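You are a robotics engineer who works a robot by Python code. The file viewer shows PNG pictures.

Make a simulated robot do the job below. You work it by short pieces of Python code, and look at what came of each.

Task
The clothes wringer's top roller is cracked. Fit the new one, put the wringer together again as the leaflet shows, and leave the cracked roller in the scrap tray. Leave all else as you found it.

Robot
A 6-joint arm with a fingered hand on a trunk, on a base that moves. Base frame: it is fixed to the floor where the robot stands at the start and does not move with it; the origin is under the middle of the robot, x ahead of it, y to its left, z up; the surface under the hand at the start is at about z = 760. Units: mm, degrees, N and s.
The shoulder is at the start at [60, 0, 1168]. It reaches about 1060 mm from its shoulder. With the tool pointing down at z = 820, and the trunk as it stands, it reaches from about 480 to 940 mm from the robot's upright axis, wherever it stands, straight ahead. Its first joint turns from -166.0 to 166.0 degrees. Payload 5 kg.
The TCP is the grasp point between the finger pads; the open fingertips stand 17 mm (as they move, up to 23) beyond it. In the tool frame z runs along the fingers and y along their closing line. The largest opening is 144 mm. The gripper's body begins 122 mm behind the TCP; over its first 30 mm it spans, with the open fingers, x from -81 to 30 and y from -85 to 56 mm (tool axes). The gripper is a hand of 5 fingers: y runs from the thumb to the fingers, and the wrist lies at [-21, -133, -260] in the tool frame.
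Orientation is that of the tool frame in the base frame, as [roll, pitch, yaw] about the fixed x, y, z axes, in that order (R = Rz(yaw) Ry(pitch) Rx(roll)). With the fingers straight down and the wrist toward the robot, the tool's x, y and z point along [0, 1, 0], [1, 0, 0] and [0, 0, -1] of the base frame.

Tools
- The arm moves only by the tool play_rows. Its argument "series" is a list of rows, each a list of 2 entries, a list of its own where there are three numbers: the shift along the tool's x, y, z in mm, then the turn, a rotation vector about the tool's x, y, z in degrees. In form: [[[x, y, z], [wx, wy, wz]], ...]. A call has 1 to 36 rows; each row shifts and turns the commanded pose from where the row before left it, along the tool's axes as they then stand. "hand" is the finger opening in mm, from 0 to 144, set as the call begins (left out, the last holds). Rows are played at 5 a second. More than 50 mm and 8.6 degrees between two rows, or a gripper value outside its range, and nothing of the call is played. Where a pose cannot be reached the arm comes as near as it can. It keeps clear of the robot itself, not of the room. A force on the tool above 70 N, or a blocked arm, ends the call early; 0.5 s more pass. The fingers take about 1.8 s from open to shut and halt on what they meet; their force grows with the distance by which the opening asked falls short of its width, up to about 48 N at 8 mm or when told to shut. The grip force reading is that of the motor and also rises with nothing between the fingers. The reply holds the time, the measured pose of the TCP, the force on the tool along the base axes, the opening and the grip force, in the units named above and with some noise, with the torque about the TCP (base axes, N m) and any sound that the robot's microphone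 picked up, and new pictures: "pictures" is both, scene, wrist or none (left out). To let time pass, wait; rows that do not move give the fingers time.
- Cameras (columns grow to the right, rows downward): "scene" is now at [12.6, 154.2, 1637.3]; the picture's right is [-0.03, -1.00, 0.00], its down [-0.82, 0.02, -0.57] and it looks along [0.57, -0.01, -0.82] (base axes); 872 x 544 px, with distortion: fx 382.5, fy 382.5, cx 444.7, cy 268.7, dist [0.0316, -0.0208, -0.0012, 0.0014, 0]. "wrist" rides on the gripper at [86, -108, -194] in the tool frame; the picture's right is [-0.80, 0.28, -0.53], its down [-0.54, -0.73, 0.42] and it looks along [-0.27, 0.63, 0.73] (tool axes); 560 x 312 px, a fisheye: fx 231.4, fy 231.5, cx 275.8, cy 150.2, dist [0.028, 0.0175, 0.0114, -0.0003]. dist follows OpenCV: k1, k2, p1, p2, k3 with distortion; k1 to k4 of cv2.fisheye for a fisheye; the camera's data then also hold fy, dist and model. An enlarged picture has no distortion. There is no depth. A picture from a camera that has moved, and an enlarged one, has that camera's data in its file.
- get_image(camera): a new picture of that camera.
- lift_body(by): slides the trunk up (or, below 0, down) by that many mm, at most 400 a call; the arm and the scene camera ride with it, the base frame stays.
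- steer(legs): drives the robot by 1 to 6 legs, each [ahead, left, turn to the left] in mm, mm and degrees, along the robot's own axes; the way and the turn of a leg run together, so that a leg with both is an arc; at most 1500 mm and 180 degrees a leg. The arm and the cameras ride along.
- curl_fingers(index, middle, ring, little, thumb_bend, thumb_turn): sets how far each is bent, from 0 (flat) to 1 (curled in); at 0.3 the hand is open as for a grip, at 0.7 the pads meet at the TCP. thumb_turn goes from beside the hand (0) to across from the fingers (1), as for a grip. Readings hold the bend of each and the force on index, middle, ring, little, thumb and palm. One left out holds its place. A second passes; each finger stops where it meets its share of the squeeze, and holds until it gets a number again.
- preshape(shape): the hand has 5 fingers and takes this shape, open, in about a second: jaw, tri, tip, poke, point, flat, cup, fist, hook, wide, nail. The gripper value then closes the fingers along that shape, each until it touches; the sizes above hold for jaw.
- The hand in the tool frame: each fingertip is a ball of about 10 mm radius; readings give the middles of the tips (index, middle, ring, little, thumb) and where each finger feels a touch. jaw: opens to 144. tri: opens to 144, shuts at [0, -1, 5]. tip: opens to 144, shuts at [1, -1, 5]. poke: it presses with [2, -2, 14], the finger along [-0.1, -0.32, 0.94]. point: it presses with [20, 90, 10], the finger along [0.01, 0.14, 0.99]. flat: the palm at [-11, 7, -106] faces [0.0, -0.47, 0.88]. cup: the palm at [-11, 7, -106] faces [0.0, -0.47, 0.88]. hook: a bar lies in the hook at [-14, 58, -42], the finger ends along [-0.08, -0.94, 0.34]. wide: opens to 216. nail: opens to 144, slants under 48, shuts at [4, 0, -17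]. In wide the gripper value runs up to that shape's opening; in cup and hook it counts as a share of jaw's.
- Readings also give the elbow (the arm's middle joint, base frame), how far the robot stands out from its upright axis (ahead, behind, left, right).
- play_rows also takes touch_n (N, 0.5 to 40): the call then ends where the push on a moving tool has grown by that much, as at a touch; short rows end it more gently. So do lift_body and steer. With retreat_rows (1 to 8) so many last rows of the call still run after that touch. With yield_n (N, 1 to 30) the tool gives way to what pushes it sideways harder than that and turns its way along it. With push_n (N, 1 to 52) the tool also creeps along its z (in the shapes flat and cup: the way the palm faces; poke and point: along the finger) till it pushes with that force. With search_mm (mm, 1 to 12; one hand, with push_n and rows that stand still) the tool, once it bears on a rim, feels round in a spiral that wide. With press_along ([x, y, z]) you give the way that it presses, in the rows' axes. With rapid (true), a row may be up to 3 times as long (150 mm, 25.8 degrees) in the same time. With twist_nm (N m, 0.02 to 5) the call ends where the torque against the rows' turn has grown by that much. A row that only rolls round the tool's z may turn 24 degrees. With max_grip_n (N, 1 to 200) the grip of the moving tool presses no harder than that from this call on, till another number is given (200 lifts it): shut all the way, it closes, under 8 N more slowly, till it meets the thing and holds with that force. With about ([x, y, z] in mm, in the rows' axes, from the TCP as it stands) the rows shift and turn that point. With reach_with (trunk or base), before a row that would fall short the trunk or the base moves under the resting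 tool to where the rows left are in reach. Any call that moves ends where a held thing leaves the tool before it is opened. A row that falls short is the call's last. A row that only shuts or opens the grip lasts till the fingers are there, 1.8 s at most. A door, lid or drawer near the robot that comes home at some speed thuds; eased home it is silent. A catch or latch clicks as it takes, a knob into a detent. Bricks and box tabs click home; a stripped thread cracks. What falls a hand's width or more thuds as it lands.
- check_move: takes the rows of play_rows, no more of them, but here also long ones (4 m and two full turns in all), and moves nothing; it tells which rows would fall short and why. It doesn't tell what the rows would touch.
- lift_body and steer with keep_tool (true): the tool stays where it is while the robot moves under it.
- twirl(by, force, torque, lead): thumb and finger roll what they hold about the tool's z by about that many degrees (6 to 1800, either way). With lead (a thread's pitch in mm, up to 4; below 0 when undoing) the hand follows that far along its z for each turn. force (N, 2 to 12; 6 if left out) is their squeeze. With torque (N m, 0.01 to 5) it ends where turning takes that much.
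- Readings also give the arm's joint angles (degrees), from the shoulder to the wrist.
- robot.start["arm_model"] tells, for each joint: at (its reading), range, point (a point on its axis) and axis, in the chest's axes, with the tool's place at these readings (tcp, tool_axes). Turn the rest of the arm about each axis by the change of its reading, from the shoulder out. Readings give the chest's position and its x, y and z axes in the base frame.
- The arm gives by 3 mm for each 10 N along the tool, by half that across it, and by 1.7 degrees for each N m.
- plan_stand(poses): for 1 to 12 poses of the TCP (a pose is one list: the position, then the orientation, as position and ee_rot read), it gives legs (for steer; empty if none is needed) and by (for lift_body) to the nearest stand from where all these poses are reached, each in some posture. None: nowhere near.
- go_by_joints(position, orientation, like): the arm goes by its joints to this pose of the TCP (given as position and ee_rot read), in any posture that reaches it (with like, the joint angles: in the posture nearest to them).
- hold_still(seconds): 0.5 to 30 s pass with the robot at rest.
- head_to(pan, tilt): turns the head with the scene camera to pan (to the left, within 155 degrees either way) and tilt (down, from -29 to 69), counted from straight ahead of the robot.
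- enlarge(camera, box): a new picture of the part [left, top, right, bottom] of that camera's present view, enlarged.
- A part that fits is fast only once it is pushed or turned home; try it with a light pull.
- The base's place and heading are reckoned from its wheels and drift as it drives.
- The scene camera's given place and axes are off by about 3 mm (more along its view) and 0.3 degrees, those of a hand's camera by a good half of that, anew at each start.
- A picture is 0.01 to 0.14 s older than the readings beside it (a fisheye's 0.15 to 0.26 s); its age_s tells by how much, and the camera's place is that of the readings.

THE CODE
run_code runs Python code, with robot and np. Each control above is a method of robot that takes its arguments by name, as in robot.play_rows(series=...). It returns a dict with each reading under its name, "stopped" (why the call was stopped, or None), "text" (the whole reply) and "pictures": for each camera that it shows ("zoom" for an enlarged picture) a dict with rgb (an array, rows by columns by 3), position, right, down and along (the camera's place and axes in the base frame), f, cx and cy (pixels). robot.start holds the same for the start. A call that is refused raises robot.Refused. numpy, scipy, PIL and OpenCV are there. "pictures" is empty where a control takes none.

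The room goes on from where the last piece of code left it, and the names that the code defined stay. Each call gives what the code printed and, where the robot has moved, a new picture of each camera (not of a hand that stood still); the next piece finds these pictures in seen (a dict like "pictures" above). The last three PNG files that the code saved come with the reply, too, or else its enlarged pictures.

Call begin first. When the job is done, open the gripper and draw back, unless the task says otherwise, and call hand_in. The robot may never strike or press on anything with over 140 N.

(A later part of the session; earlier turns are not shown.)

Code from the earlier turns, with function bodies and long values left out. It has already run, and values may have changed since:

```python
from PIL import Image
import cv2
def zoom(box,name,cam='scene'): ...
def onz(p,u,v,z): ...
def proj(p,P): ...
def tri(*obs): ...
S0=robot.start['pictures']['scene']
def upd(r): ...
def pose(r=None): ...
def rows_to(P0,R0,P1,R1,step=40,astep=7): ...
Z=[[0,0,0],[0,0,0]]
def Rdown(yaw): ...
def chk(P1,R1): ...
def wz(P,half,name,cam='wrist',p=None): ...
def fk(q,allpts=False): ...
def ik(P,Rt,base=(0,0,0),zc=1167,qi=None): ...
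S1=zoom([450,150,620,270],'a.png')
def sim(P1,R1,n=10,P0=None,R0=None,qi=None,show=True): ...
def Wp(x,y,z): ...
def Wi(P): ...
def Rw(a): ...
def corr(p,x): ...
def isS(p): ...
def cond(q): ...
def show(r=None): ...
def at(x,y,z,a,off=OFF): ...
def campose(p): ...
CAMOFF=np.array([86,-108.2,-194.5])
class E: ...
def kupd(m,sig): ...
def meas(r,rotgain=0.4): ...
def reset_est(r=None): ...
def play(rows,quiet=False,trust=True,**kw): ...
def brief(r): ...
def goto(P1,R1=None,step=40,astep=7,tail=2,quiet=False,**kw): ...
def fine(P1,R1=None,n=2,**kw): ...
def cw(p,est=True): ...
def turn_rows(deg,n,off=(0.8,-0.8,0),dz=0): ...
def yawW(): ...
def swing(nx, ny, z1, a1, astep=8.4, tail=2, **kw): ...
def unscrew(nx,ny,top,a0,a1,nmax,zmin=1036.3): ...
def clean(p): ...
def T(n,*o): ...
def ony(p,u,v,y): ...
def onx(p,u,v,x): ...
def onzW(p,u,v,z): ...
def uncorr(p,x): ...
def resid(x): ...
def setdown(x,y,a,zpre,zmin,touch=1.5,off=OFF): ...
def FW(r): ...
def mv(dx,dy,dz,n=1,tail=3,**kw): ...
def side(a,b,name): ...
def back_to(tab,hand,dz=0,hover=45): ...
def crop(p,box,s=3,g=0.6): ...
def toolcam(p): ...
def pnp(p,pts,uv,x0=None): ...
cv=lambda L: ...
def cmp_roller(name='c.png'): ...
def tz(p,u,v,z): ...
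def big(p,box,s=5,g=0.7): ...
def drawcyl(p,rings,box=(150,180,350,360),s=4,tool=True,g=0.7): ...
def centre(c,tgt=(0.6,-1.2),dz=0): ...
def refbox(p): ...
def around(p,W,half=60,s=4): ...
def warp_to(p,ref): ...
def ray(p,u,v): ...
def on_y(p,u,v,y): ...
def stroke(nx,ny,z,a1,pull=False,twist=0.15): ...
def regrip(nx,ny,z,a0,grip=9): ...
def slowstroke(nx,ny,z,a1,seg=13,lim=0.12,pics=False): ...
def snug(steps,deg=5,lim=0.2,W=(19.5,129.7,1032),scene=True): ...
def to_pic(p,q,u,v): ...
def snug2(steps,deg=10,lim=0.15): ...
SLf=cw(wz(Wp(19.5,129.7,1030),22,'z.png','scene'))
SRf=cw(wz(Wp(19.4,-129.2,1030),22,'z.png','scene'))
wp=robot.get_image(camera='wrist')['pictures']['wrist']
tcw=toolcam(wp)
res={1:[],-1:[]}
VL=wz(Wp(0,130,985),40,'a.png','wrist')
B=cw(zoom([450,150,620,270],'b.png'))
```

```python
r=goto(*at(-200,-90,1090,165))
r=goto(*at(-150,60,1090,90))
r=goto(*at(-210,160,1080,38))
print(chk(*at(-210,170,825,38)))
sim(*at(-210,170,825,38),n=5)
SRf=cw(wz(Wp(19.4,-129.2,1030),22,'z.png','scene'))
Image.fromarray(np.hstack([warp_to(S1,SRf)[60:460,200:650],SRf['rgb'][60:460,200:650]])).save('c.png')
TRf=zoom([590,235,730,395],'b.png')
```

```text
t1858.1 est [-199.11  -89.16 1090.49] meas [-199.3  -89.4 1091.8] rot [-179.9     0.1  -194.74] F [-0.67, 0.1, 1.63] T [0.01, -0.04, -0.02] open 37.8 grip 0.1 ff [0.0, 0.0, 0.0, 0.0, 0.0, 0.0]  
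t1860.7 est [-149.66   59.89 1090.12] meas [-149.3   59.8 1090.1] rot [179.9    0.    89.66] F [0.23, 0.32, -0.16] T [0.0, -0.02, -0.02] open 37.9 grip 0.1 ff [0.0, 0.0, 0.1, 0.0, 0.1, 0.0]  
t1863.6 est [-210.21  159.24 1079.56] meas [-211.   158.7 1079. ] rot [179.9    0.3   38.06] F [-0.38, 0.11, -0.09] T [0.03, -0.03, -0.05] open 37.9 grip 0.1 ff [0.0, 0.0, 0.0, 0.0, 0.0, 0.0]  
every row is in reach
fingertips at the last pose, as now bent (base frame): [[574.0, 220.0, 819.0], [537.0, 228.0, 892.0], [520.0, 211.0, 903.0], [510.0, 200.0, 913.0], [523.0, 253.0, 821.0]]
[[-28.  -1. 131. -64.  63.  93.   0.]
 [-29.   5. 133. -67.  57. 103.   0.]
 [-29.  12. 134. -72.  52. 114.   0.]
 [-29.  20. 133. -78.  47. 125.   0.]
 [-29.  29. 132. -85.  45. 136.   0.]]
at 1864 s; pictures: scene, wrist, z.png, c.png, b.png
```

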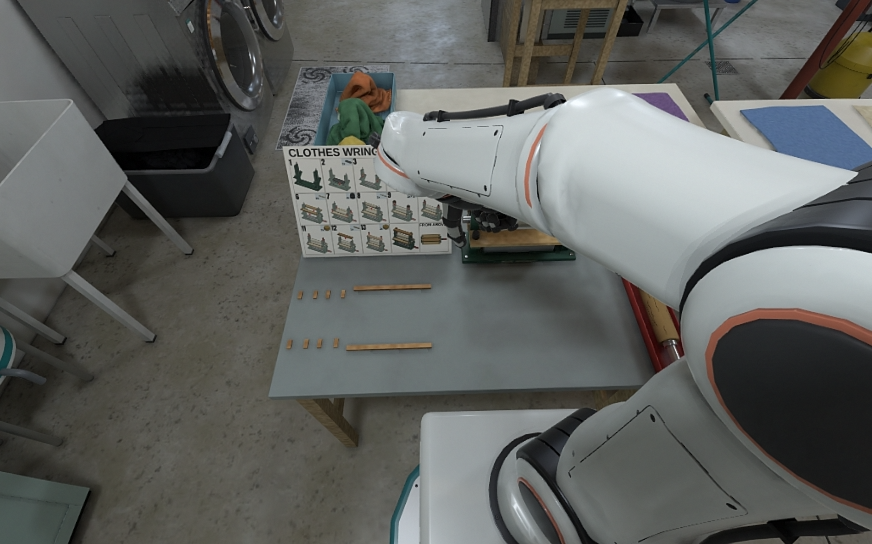

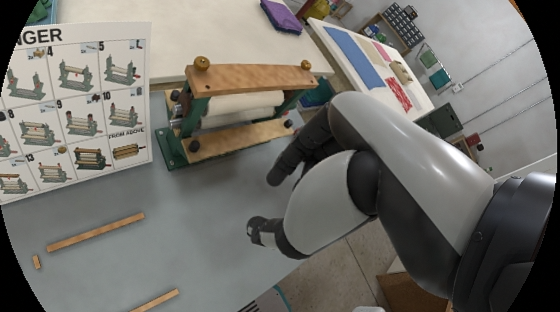

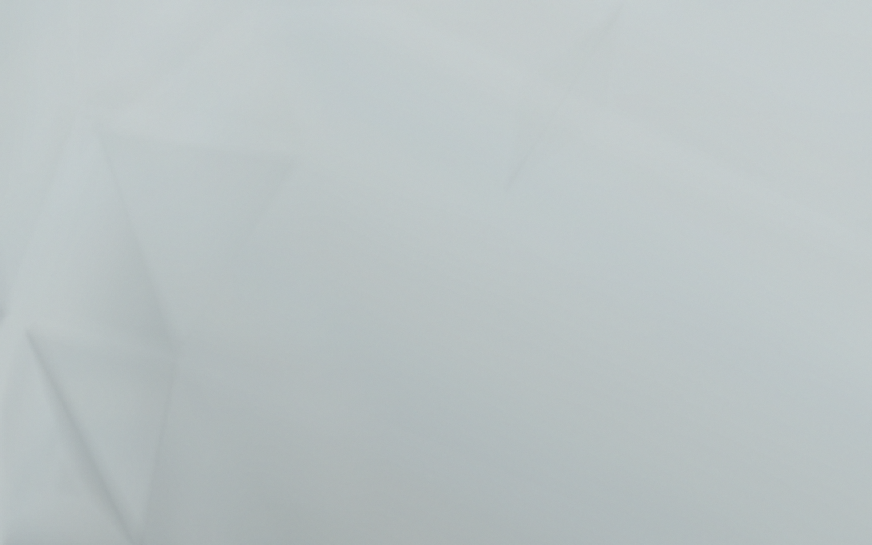

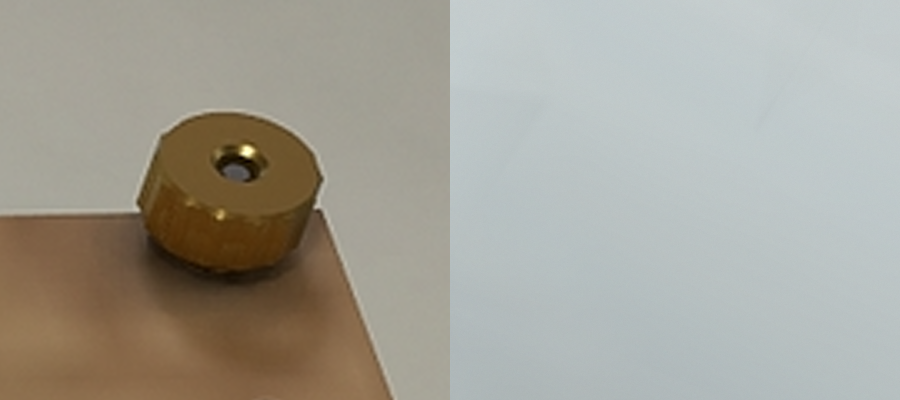

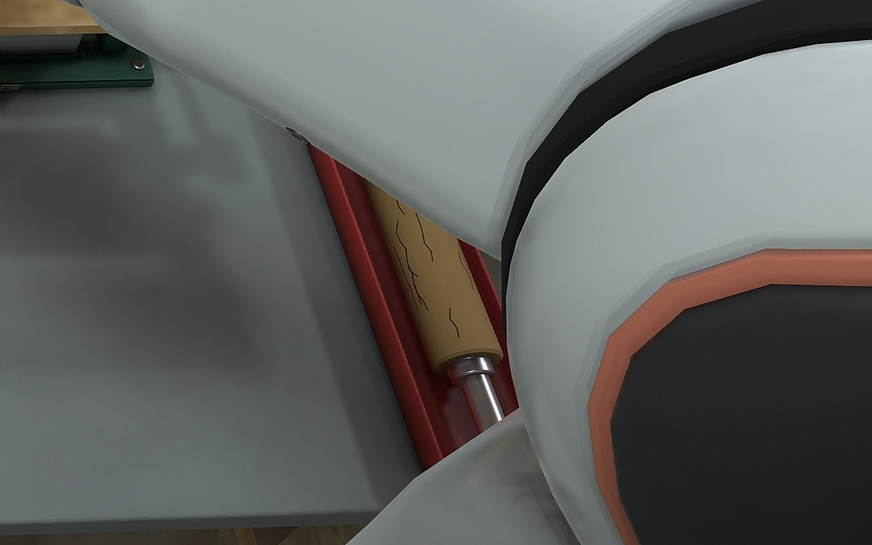

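```python
r=goto(*at(-210,170,820,38),step=30,tail=3)
VR=wz(Wp(0,-130,975),32,'a.png','wrist')
Image.fromarray(crop(VR,(0,0,VR['rgb'].shape[1],VR['rgb'].shape[0]),2,0.6)).save('a.png')
TRf=zoom([590,235,730,395],'b.png')
```

```text
t1866.2 est [-209.52  169.37  820.09] meas [-209.6  169.   819.9] rot [179.9    0.3   38.06] F [0.47, -0.08, -1.06] T [-0.01, -0.02, -0.02] open 37.9 grip 0.1 ff [0.0, 0.0, 0.0, 0.1, 0.0, 0.0]
at 1866 s; pictures: scene, wrist, a.png, b.png
```

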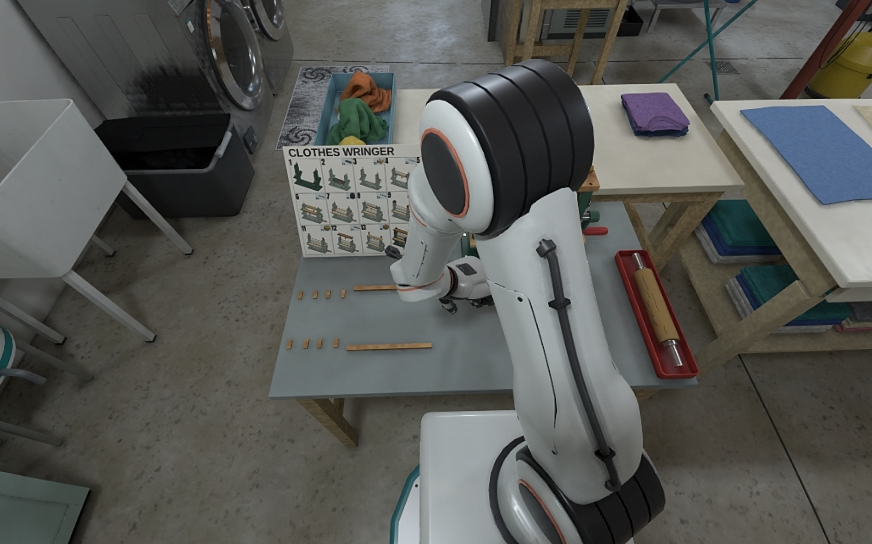

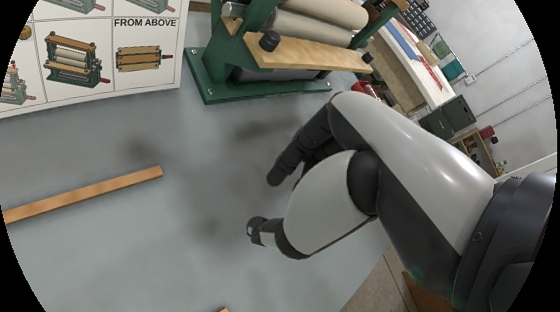

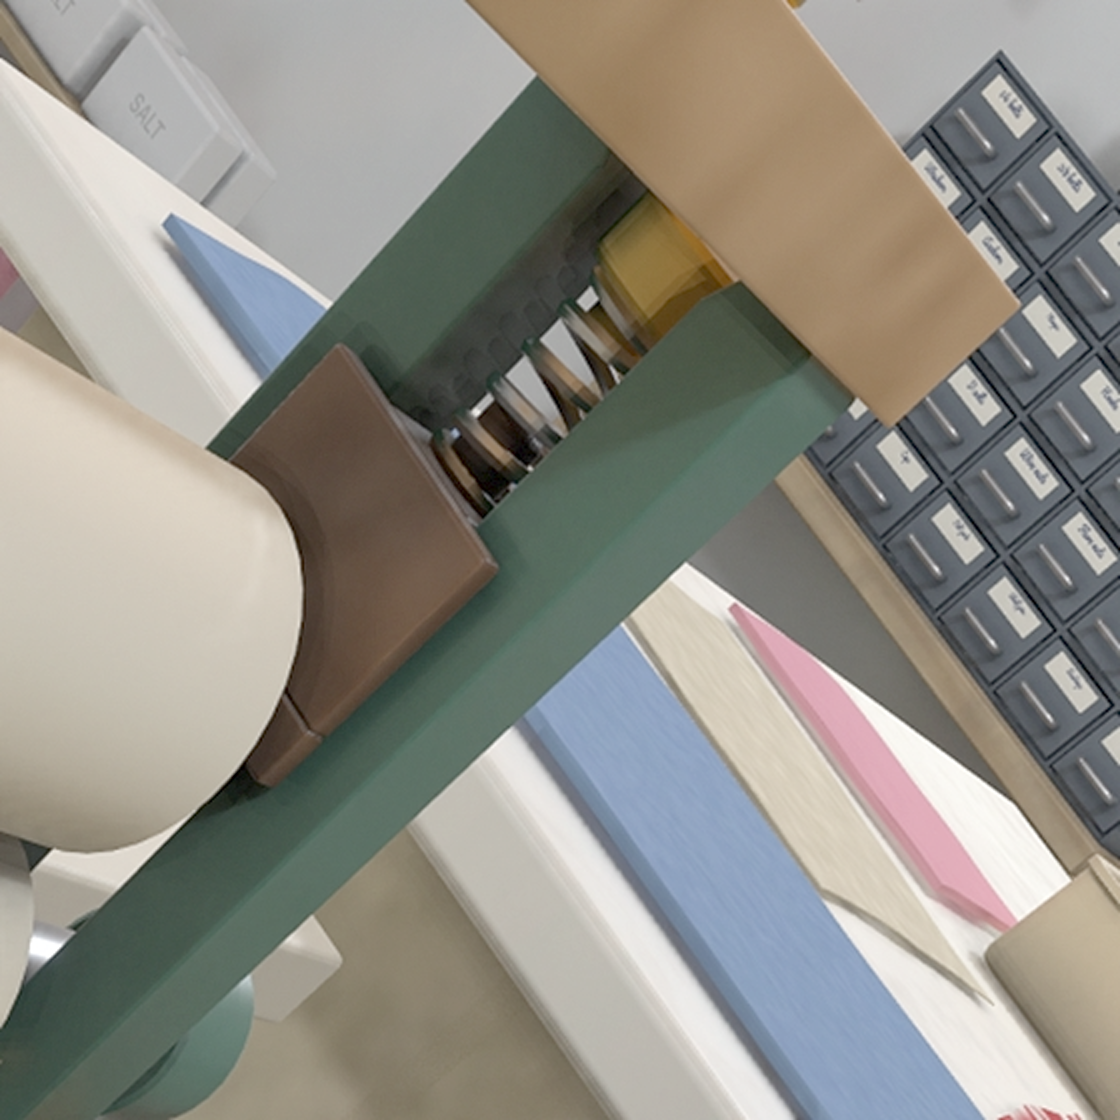

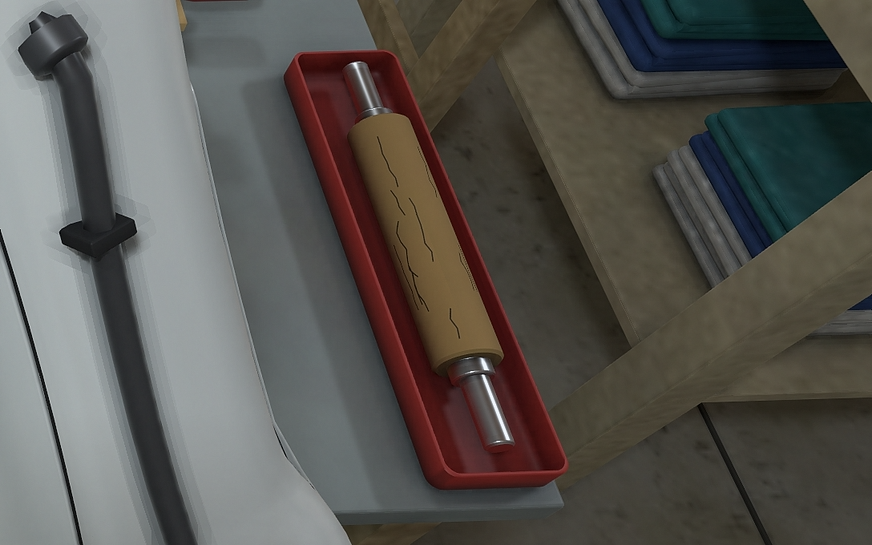

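```python
r=goto(*at(-210,160,1080,38),step=30)
r=goto(*at(-150,60,1100,90))
r=goto(*at(-190,-230,1120,140),hand=100,tail=5)
LF=zoom([278,140,458,262],'a.png')
B=cw(zoom([450,150,620,270],'b.png'))
SRf=cw(wz(Wp(19.4,-129.2,1030),22,'z.png','scene'))
Image.fromarray(np.vstack([np.hstack([warp_to(S1,SRf)[60:460,200:636],SRf['rgb'][60:460,200:636]]),S0['rgb']])).save('c.png')
Image.fromarray(LF['rgb']).resize((1744,1090),Image.BICUBIC).save('a.png'); Image.fromarray(B['rgb']).save('b.png')
```

```text
t1868.6 est [-210.67  158.96 1079.47] meas [-211.3  159.6 1079.5] rot [179.8    0.2   38.06] F [-0.46, -0.27, 0.62] T [0.01, 0.02, -0.01] open 37.9 grip 0.0 ff [0.0, 0.0, 0.0, 0.0, 0.0, 0.0]  
t1870.7 est [-149.36   59.16 1100.3 ] meas [-150.1   58.5 1099.9] rot [179.9    0.1   89.86] F [0.47, 0.0, 0.51] T [0.04, -0.01, 0.04] open 37.9 grip 0.0 ff [0.0, 0.0, 0.0, 0.1, 0.1, 0.0]  
t1874.1 est [-188.5  -229.7  1119.82] meas [-188.5 -230.6 1120.2] rot [179.9    0.   139.96] F [-0.02, -0.48, 0.03] T [-0.04, -0.01, 0.02] open 102.7 grip 0.0 ff [0.0, 0.1, 0.0, 0.1, 0.1, 0.0]
at 1874 s; pictures: scene, wrist, c.png, a.png, b.png
```

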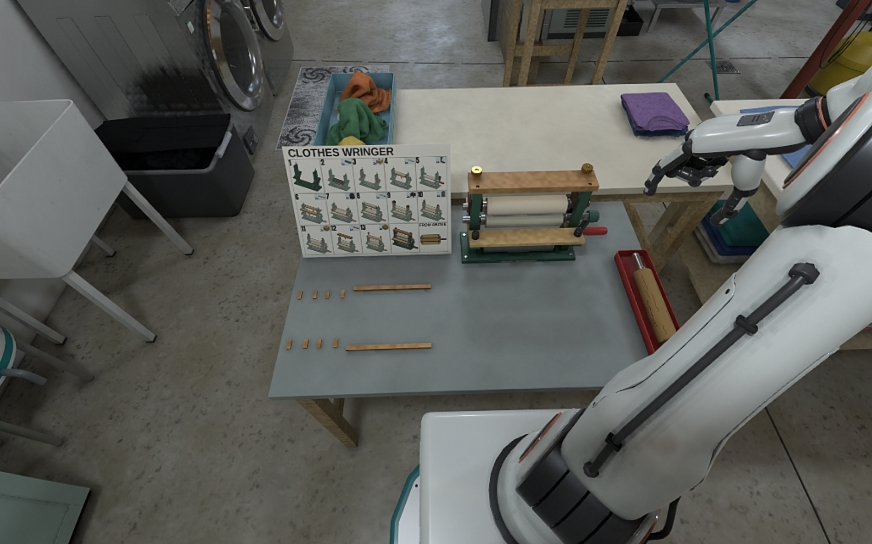

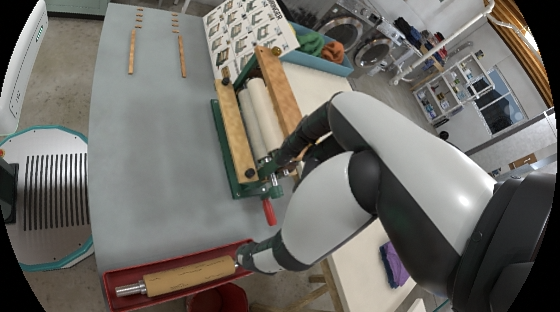

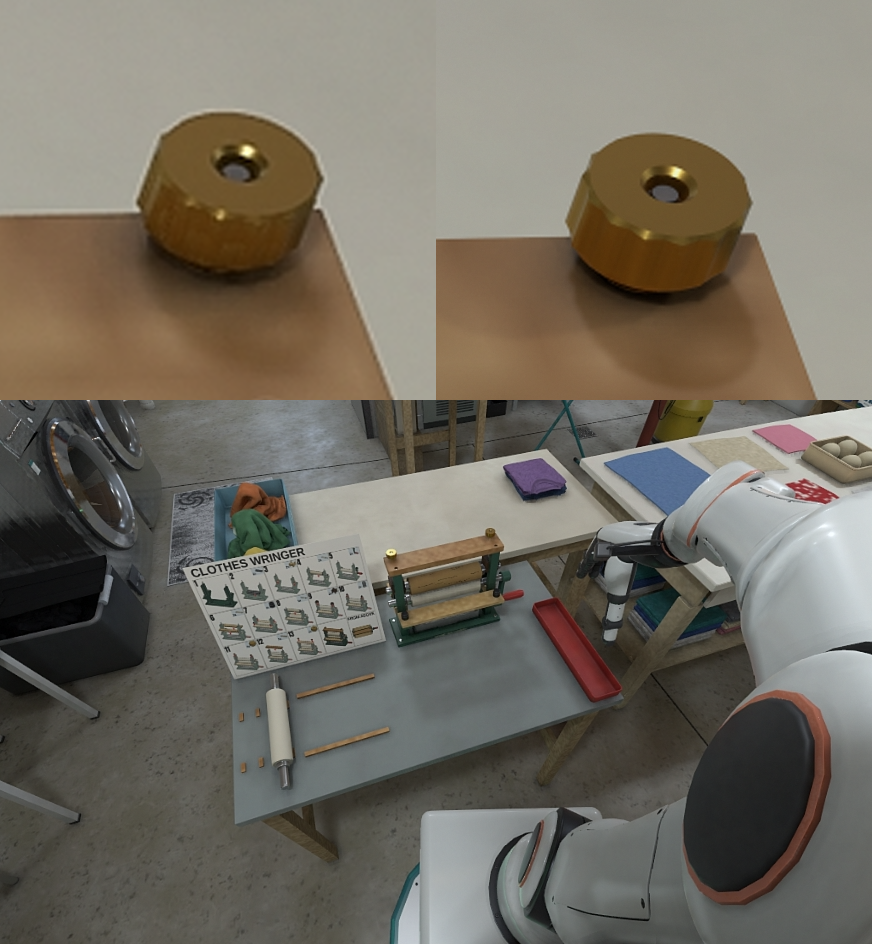

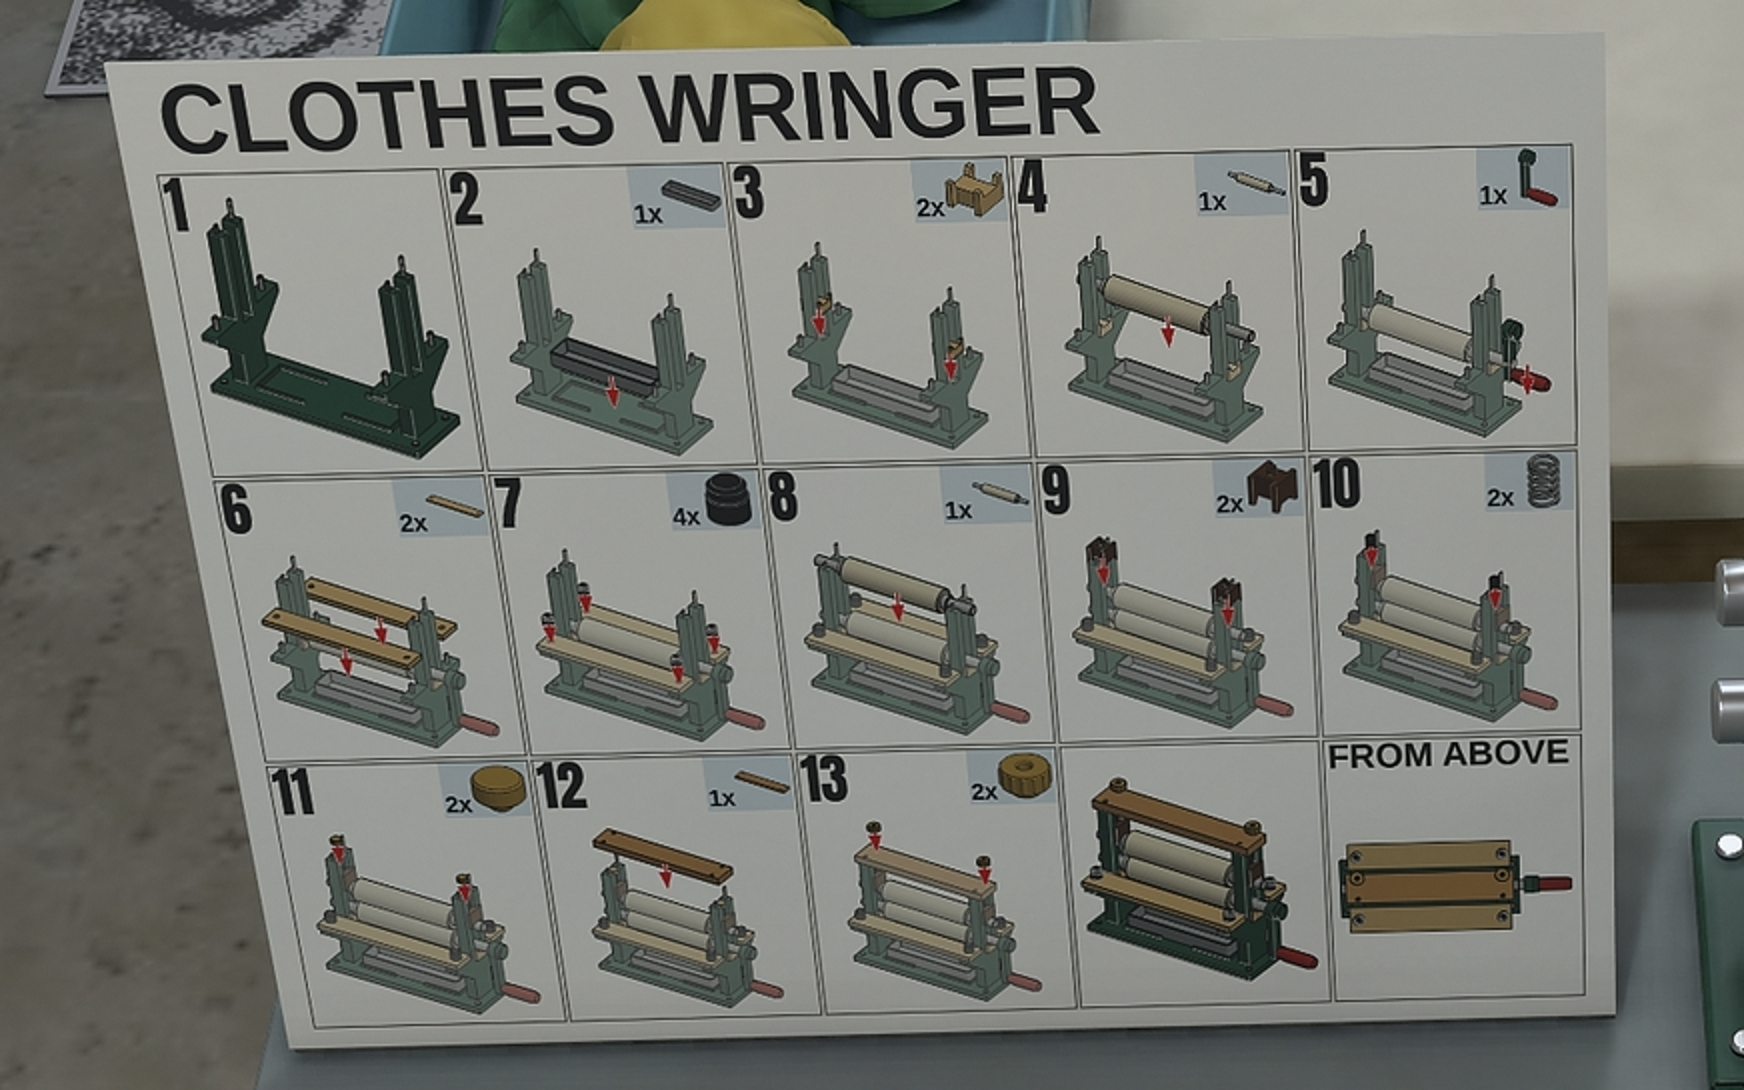

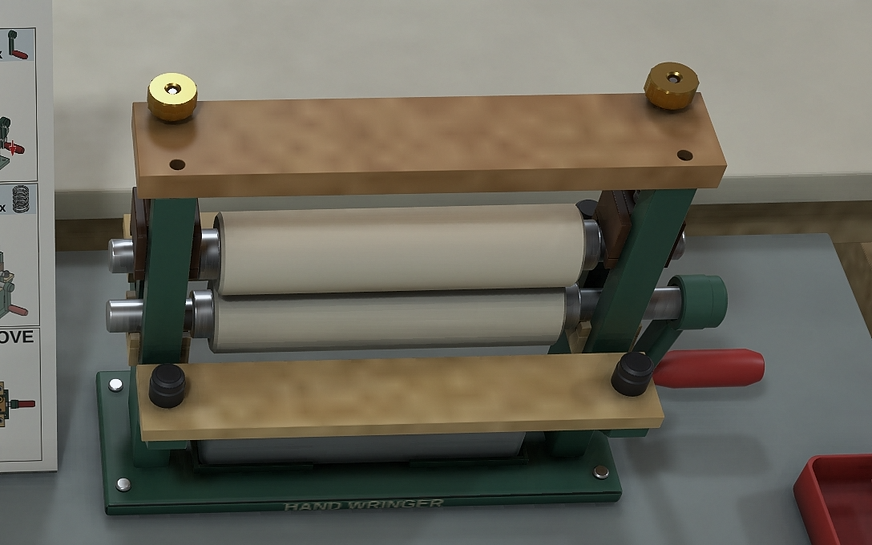

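```python
tiles=[]
for k,v in list(globals().items()):
    p=v if isinstance(v,dict) and 'rgb' in v else (v[0] if isinstance(v,tuple) and len(v) and isinstance(v[0],dict) and 'rgb' in v[0] else None)
    if p is None or k not in ('W0','V1L','V1R','V2R','V2L','V3L','V3R','V4R','V5L','V5R','NL0','B0','Sx','NLfree','NRfree','NLtab','NRtab'): continue
    im=p['rgb'].copy(); H,W_=im.shape[:2]
    for x,col in ((0,(0,255,0)),(19,(255,255,0))):
        for y in np.linspace(-195,-256,8):
            P=Wp(x,y,798)
            if (P-np.array(p['position']))@np.array(p['along'])>0:
                u,w=proj(p,P)[0]
                if abs(u)<5000 and abs(w)<5000: cv2.circle(im,(int(u),int(w)),2,col,-1)
    im=cv2.resize(im,(400,400)); cv2.putText(im,k,(5,20),0,0.7,(255,255,0),2); tiles.append(im)
while len(tiles)%5: tiles.append(np.zeros((400,400,3),np.uint8))
Image.fromarray(np.vstack([np.hstack(tiles[i:i+5]) for i in range(0,len(tiles),5)])).save('a.png')
for a in (70,90,110,120):
    print(a); q=sim(*at(30,-245,1000,a),n=4,show=False); sim(*at(30,-245,805,a),n=4,P0=at(30,-245,1000,a)[0],R0=Rw(a),qi=q)
```

```text
70
[[ 29.  40.  86.  11.  22. -29.   0.]
 [ 29.  44.  86.  18.  17. -33.   0.]
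 [ 29.  49.  85.  27.  12. -40.   0.]
 [ 29.  54.  84.  43.   9. -54.   0.]]
90
[[ 32.  43.  79.  30.  36. -71.   0.]
 [ 32.  47.  80.  36.  32. -76.   0.]
 [ 32.  52.  79.  43.  29. -82.   0.]
 [ 32.  57.  78.  51.  26. -89.   0.]]
110
[[  35.   49.   69.   28.   55.  -95.    0.]
 [  35.   53.   69.   32.   51.  -98.    0.]
 [  35.   58.   68.   35.   48. -101.    0.]
 [  35.   63.   67.   39.   46. -105.    0.]]
120
[[  35.   53.   61.   23.   66. -105.    0.]
 [  35.   57.   62.   27.   62. -107.    0.]
 [  35.   62.   61.   30.   59. -109.    0.]
 [  35.   67.   59.   32.   56. -112.    0.]]
at 1874 s; pictures: a.png
```

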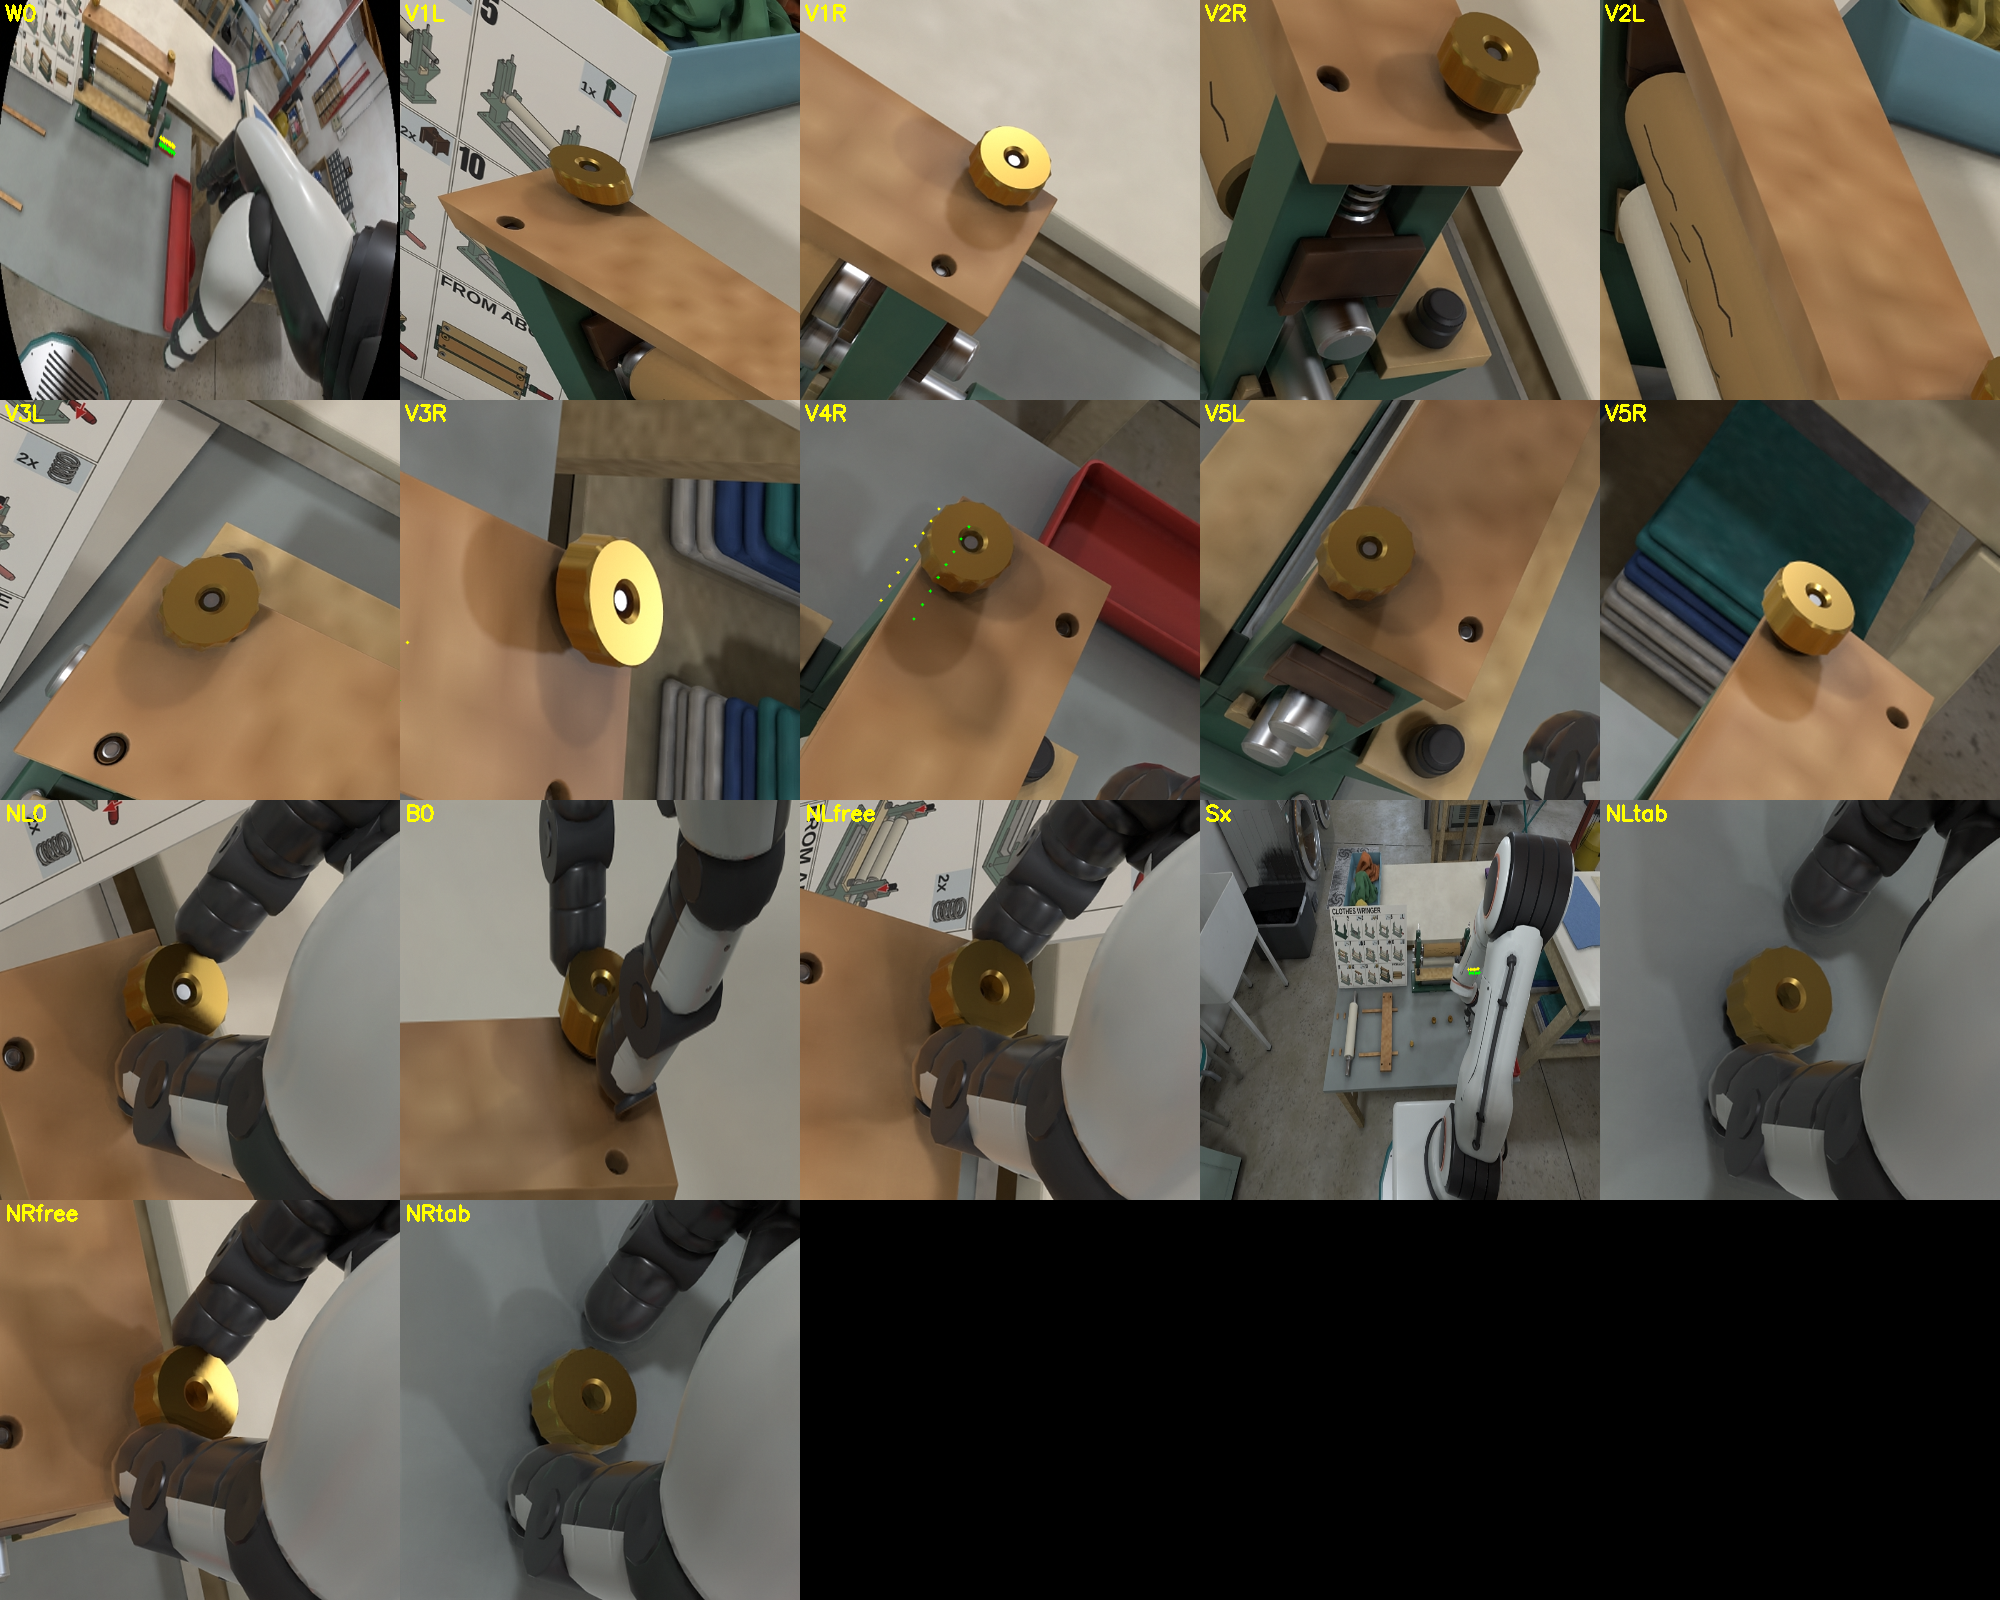

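```python
def on_x(p,u,v,x):
    o,d=ray(p,u,v); o2=Wi(o); d2=Wi(o+d*1000)-o2
    return o2+d2*(x-o2[0])/d2[0]
print('hub end',on_x(B,724,301,-2),'hub start',on_x(B,675,301,-2),'handle',on_x(B,762,367,19),on_x(B,660,369,19))
CR_before=B
r=goto(*at(10,-245,1100,90),hand=52)
r=goto(*at(10,-245,900,90),step=20,touch_n=None) if False else goto(*at(10,-245,930,90),step=25,tail=3)
A=clean(zoom([190,130,330,270],'a.png','wrist')); show()
B=cw(zoom([540,140,680,280],'b.png'))
```

```text
hub end [  -2.   -197.53  884.67] hub start [  -2.   -168.69  885.8 ] handle [  19.   -254.53  799.29] [  19.   -190.12  800.07]
t1876.6 est [  10.51 -244.84 1100.03] meas [  10.3 -244.2 1099.6] rot [179.8   -0.1   90.16] F [0.57, -0.39, 0.01] T [-0.04, -0.02, 0.0] open 52.2 grip 0.1 ff [0.1, 0.0, 0.1, 0.0, 0.0, 0.0]  
t1878.9 est [  10.6  -245.76  929.84] meas [  12.2 -246.4  929.5] rot [179.8   -0.1   90.16] F [0.1, 0.09, -0.03] T [0.0, 0.01, 0.0] open 52.2 grip 0.0 ff [0.1, 0.1, 0.0, 0.0, 0.0, 0.1]  
W [  12.24 -246.36  929.5 ] yaw 90.2 tips [0.2, 36.8, 6.3] [-0.2, -36.4, 3.7] touch None mean [0.1, 0.09, -0.03] q [33.5, 42.0, 0.0, 84.7, 36.7, 33.2, -78.0]
at 1879 s; pictures: scene, wrist, a.png, b.png
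```

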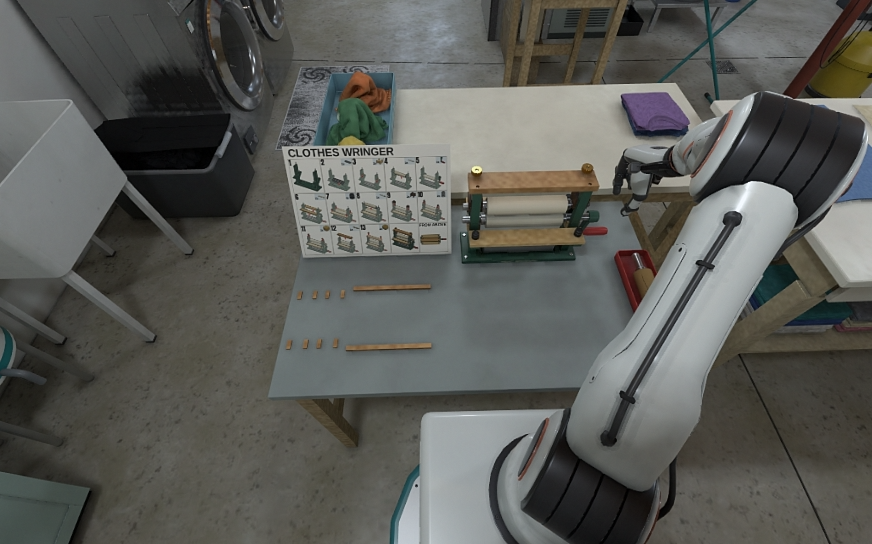

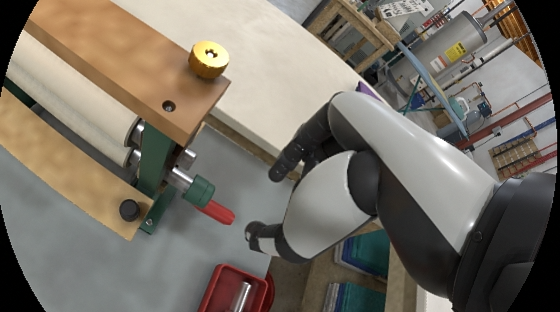

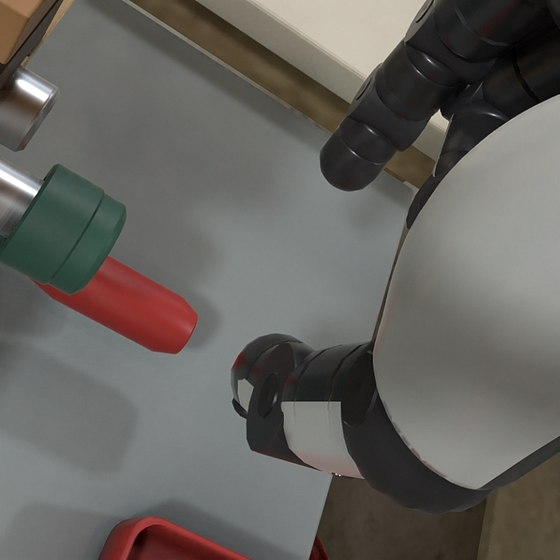

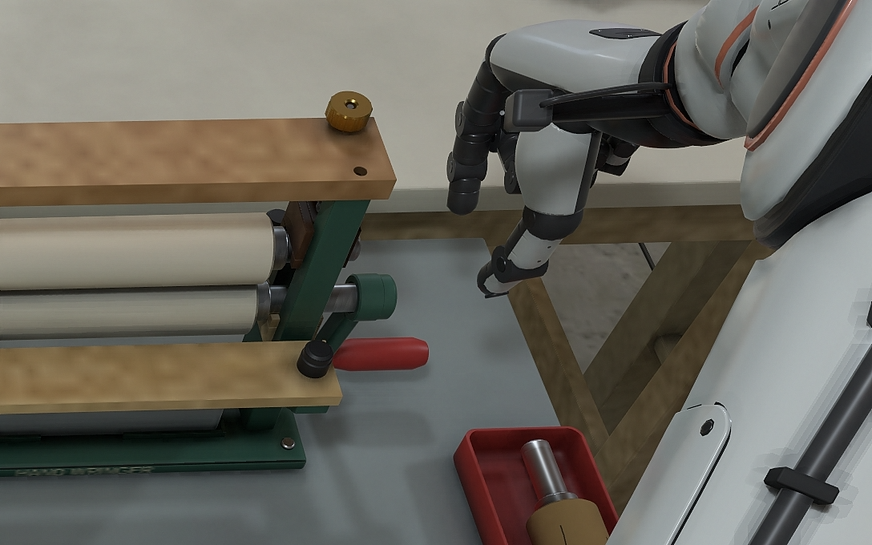

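```python
ht=T('handle tip',(A,186,331),(B,426,353))
r=goto(*at(15,-244,850,90),step=5,touch_n=3)
if not r['stopped']: r=goto(*at(15,-244,804,90),step=4,touch_n=3,tail=3)
A=clean(zoom([190,130,330,270],'a.png','wrist')); show()
B=cw(zoom([540,140,680,280],'b.png'))
```

```text
handle tip [  19.2 -254.2  799.1] [0.3, 0.3]
t1882.9 est [  15.79 -244.19  850.05] meas [  16.3 -244.2  849. ] rot [179.8   -0.1   90.16] F [-0.22, 0.19, -0.01] T [0.01, 0.02, -0.02] open 52.2 grip 0.1 ff [0.0, 0.0, 0.1, 0.0, 0.1, 0.1]  
t1886.1 est [  15.8  -244.3   804.23] meas [  16.  -243.8  804.6] rot [179.8   -0.1   90.16] F [0.19, -0.04, 0.15] T [-0.05, 0.02, 0.02] open 52.2 grip 0.1 ff [0.1, 0.1, 0.1, 0.0, 0.1, 0.1]  
W [  16.   -243.79  804.6 ] yaw 90.2 tips [0.2, 36.8, 6.3] [-0.2, -36.4, 3.7] touch None mean [0.19, -0.04, 0.15] q [33.1, 55.0, 0.0, 81.8, 55.8, 25.8, -94.7]
at 1886 s; pictures: scene, wrist, a.png, b.png
```

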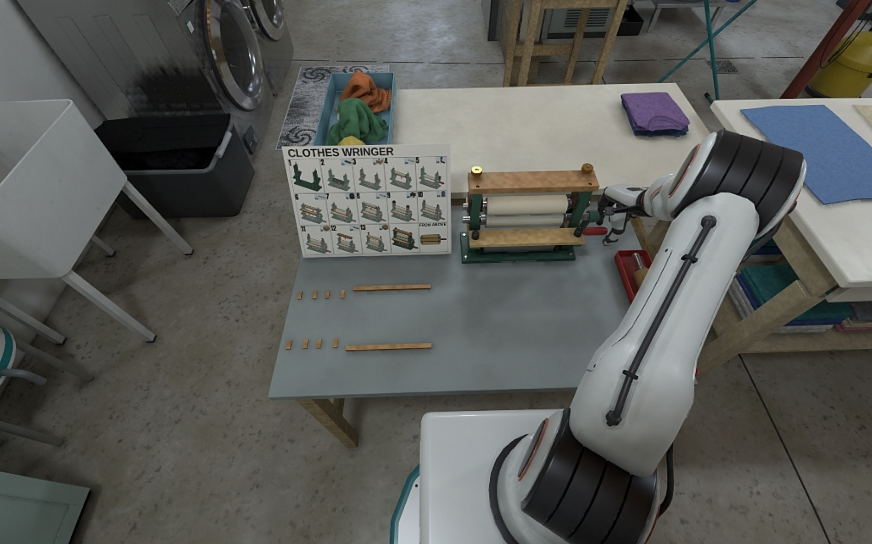

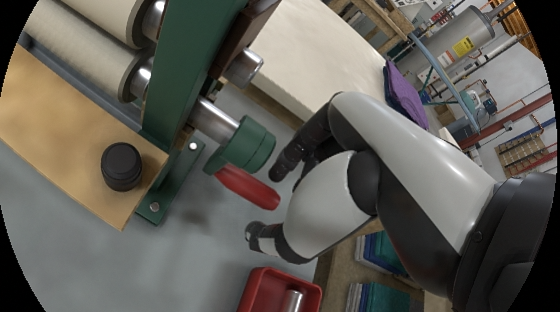

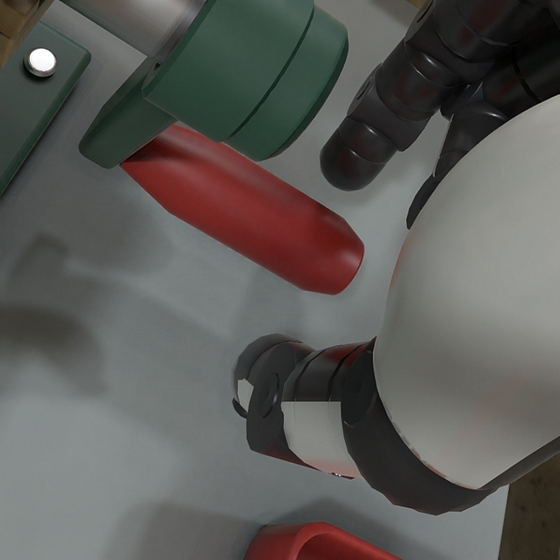

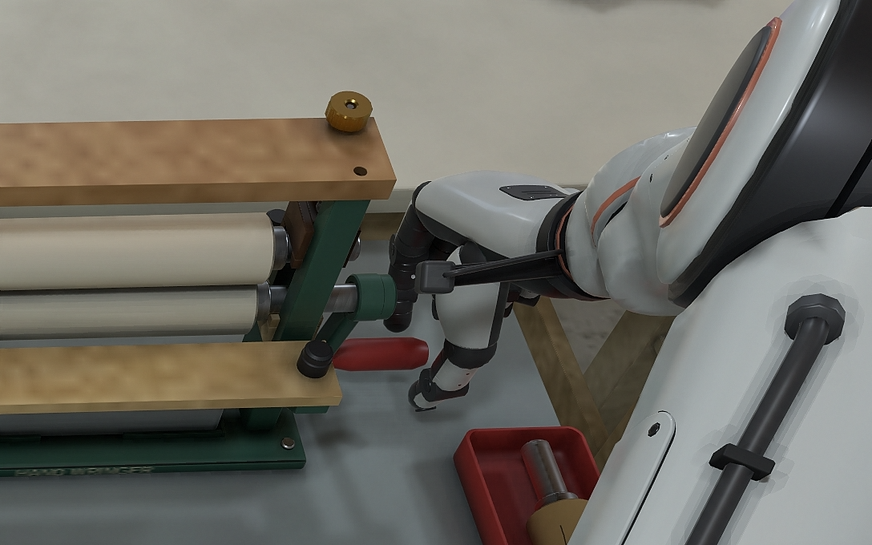

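```python
r=mv(1.5,1.0,0)
r=play([Z]*4,hand=36,trust=False); show()
for k in range(3):
    r=mv(-4,0,-0.3,n=4,touch_n=3)
    if r['stopped'] or np.linalg.norm(FW(r))>4: break
A=clean(zoom([190,130,330,270],'a.png','wrist')); show()
B=cw(zoom([450,150,620,270],'b.png'))
```

```text
est [  17.3 -243.3  804.2] meas [  17.  -241.2  805.2] FW [-0.1 -0.1  0.2] T [-0.04, 0.01, -0.02] open 52.2 ff [0.0, 0.1, 0.0, 0.0, 0.0, 0.0] 
t1888.6 est [  17.3  -243.3   804.23] meas [  17.1 -241.1  805.2] rot [179.8   -0.1   90.16] F [-0.06, 0.1, 0.07] T [-0.01, -0.02, -0.02] open 36.8 grip 0.0 ff [0.1, 0.0, 0.0, 0.0, 0.1, 0.0]  
W [  17.08 -241.08  805.2 ] yaw 90.2 tips [0.0, 27.9, 6.6] [0.7, -29.3, 4.4] touch None mean [-0.06, 0.1, 0.07] q [32.9, 55.2, 0.0, 81.6, 55.6, 25.8, -94.3]
est [  13.3 -243.3  803.9] meas [  13.8 -242.5  803.8] FW [0.6 0.2 0.1] T [-0.02, -0.02, 0.01] open 37.2 ff [0.1, 0.0, 0.0, 0.1, 0.0, 0.1] 
est [   9.3 -243.3  803.6] meas [  11.  -243.1  803.3] FW [ 0.6  0.3 -0. ] T [-0.01, -0.01, 0.04] open 37.4 ff [0.3, 0.1, 0.0, 0.1, 0.0, 0.1] 
est [   5.3 -243.3  803.3] meas [   5.5 -242.3  803.3] FW [ 0.5 -0.1 -0.1] T [-0.01, 0.0, 0.01] open 37.3 ff [0.4, 0.0, 0.0, 0.1, 0.0, 0.1] 
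W [   5.55 -242.33  803.3 ] yaw 90.1 tips [0.0, 27.9, 6.6] [0.0, -29.8, 3.7] touch [[-0.5, 18.3, 5.8], None, None, None, None] mean [0.51, 0.02, -0.06] q [33.5, 54.1, 0.0, 84.1, 58.8, 25.5, -98.1]
at 1894 s; pictures: scene, wrist, a.png, b.png
```

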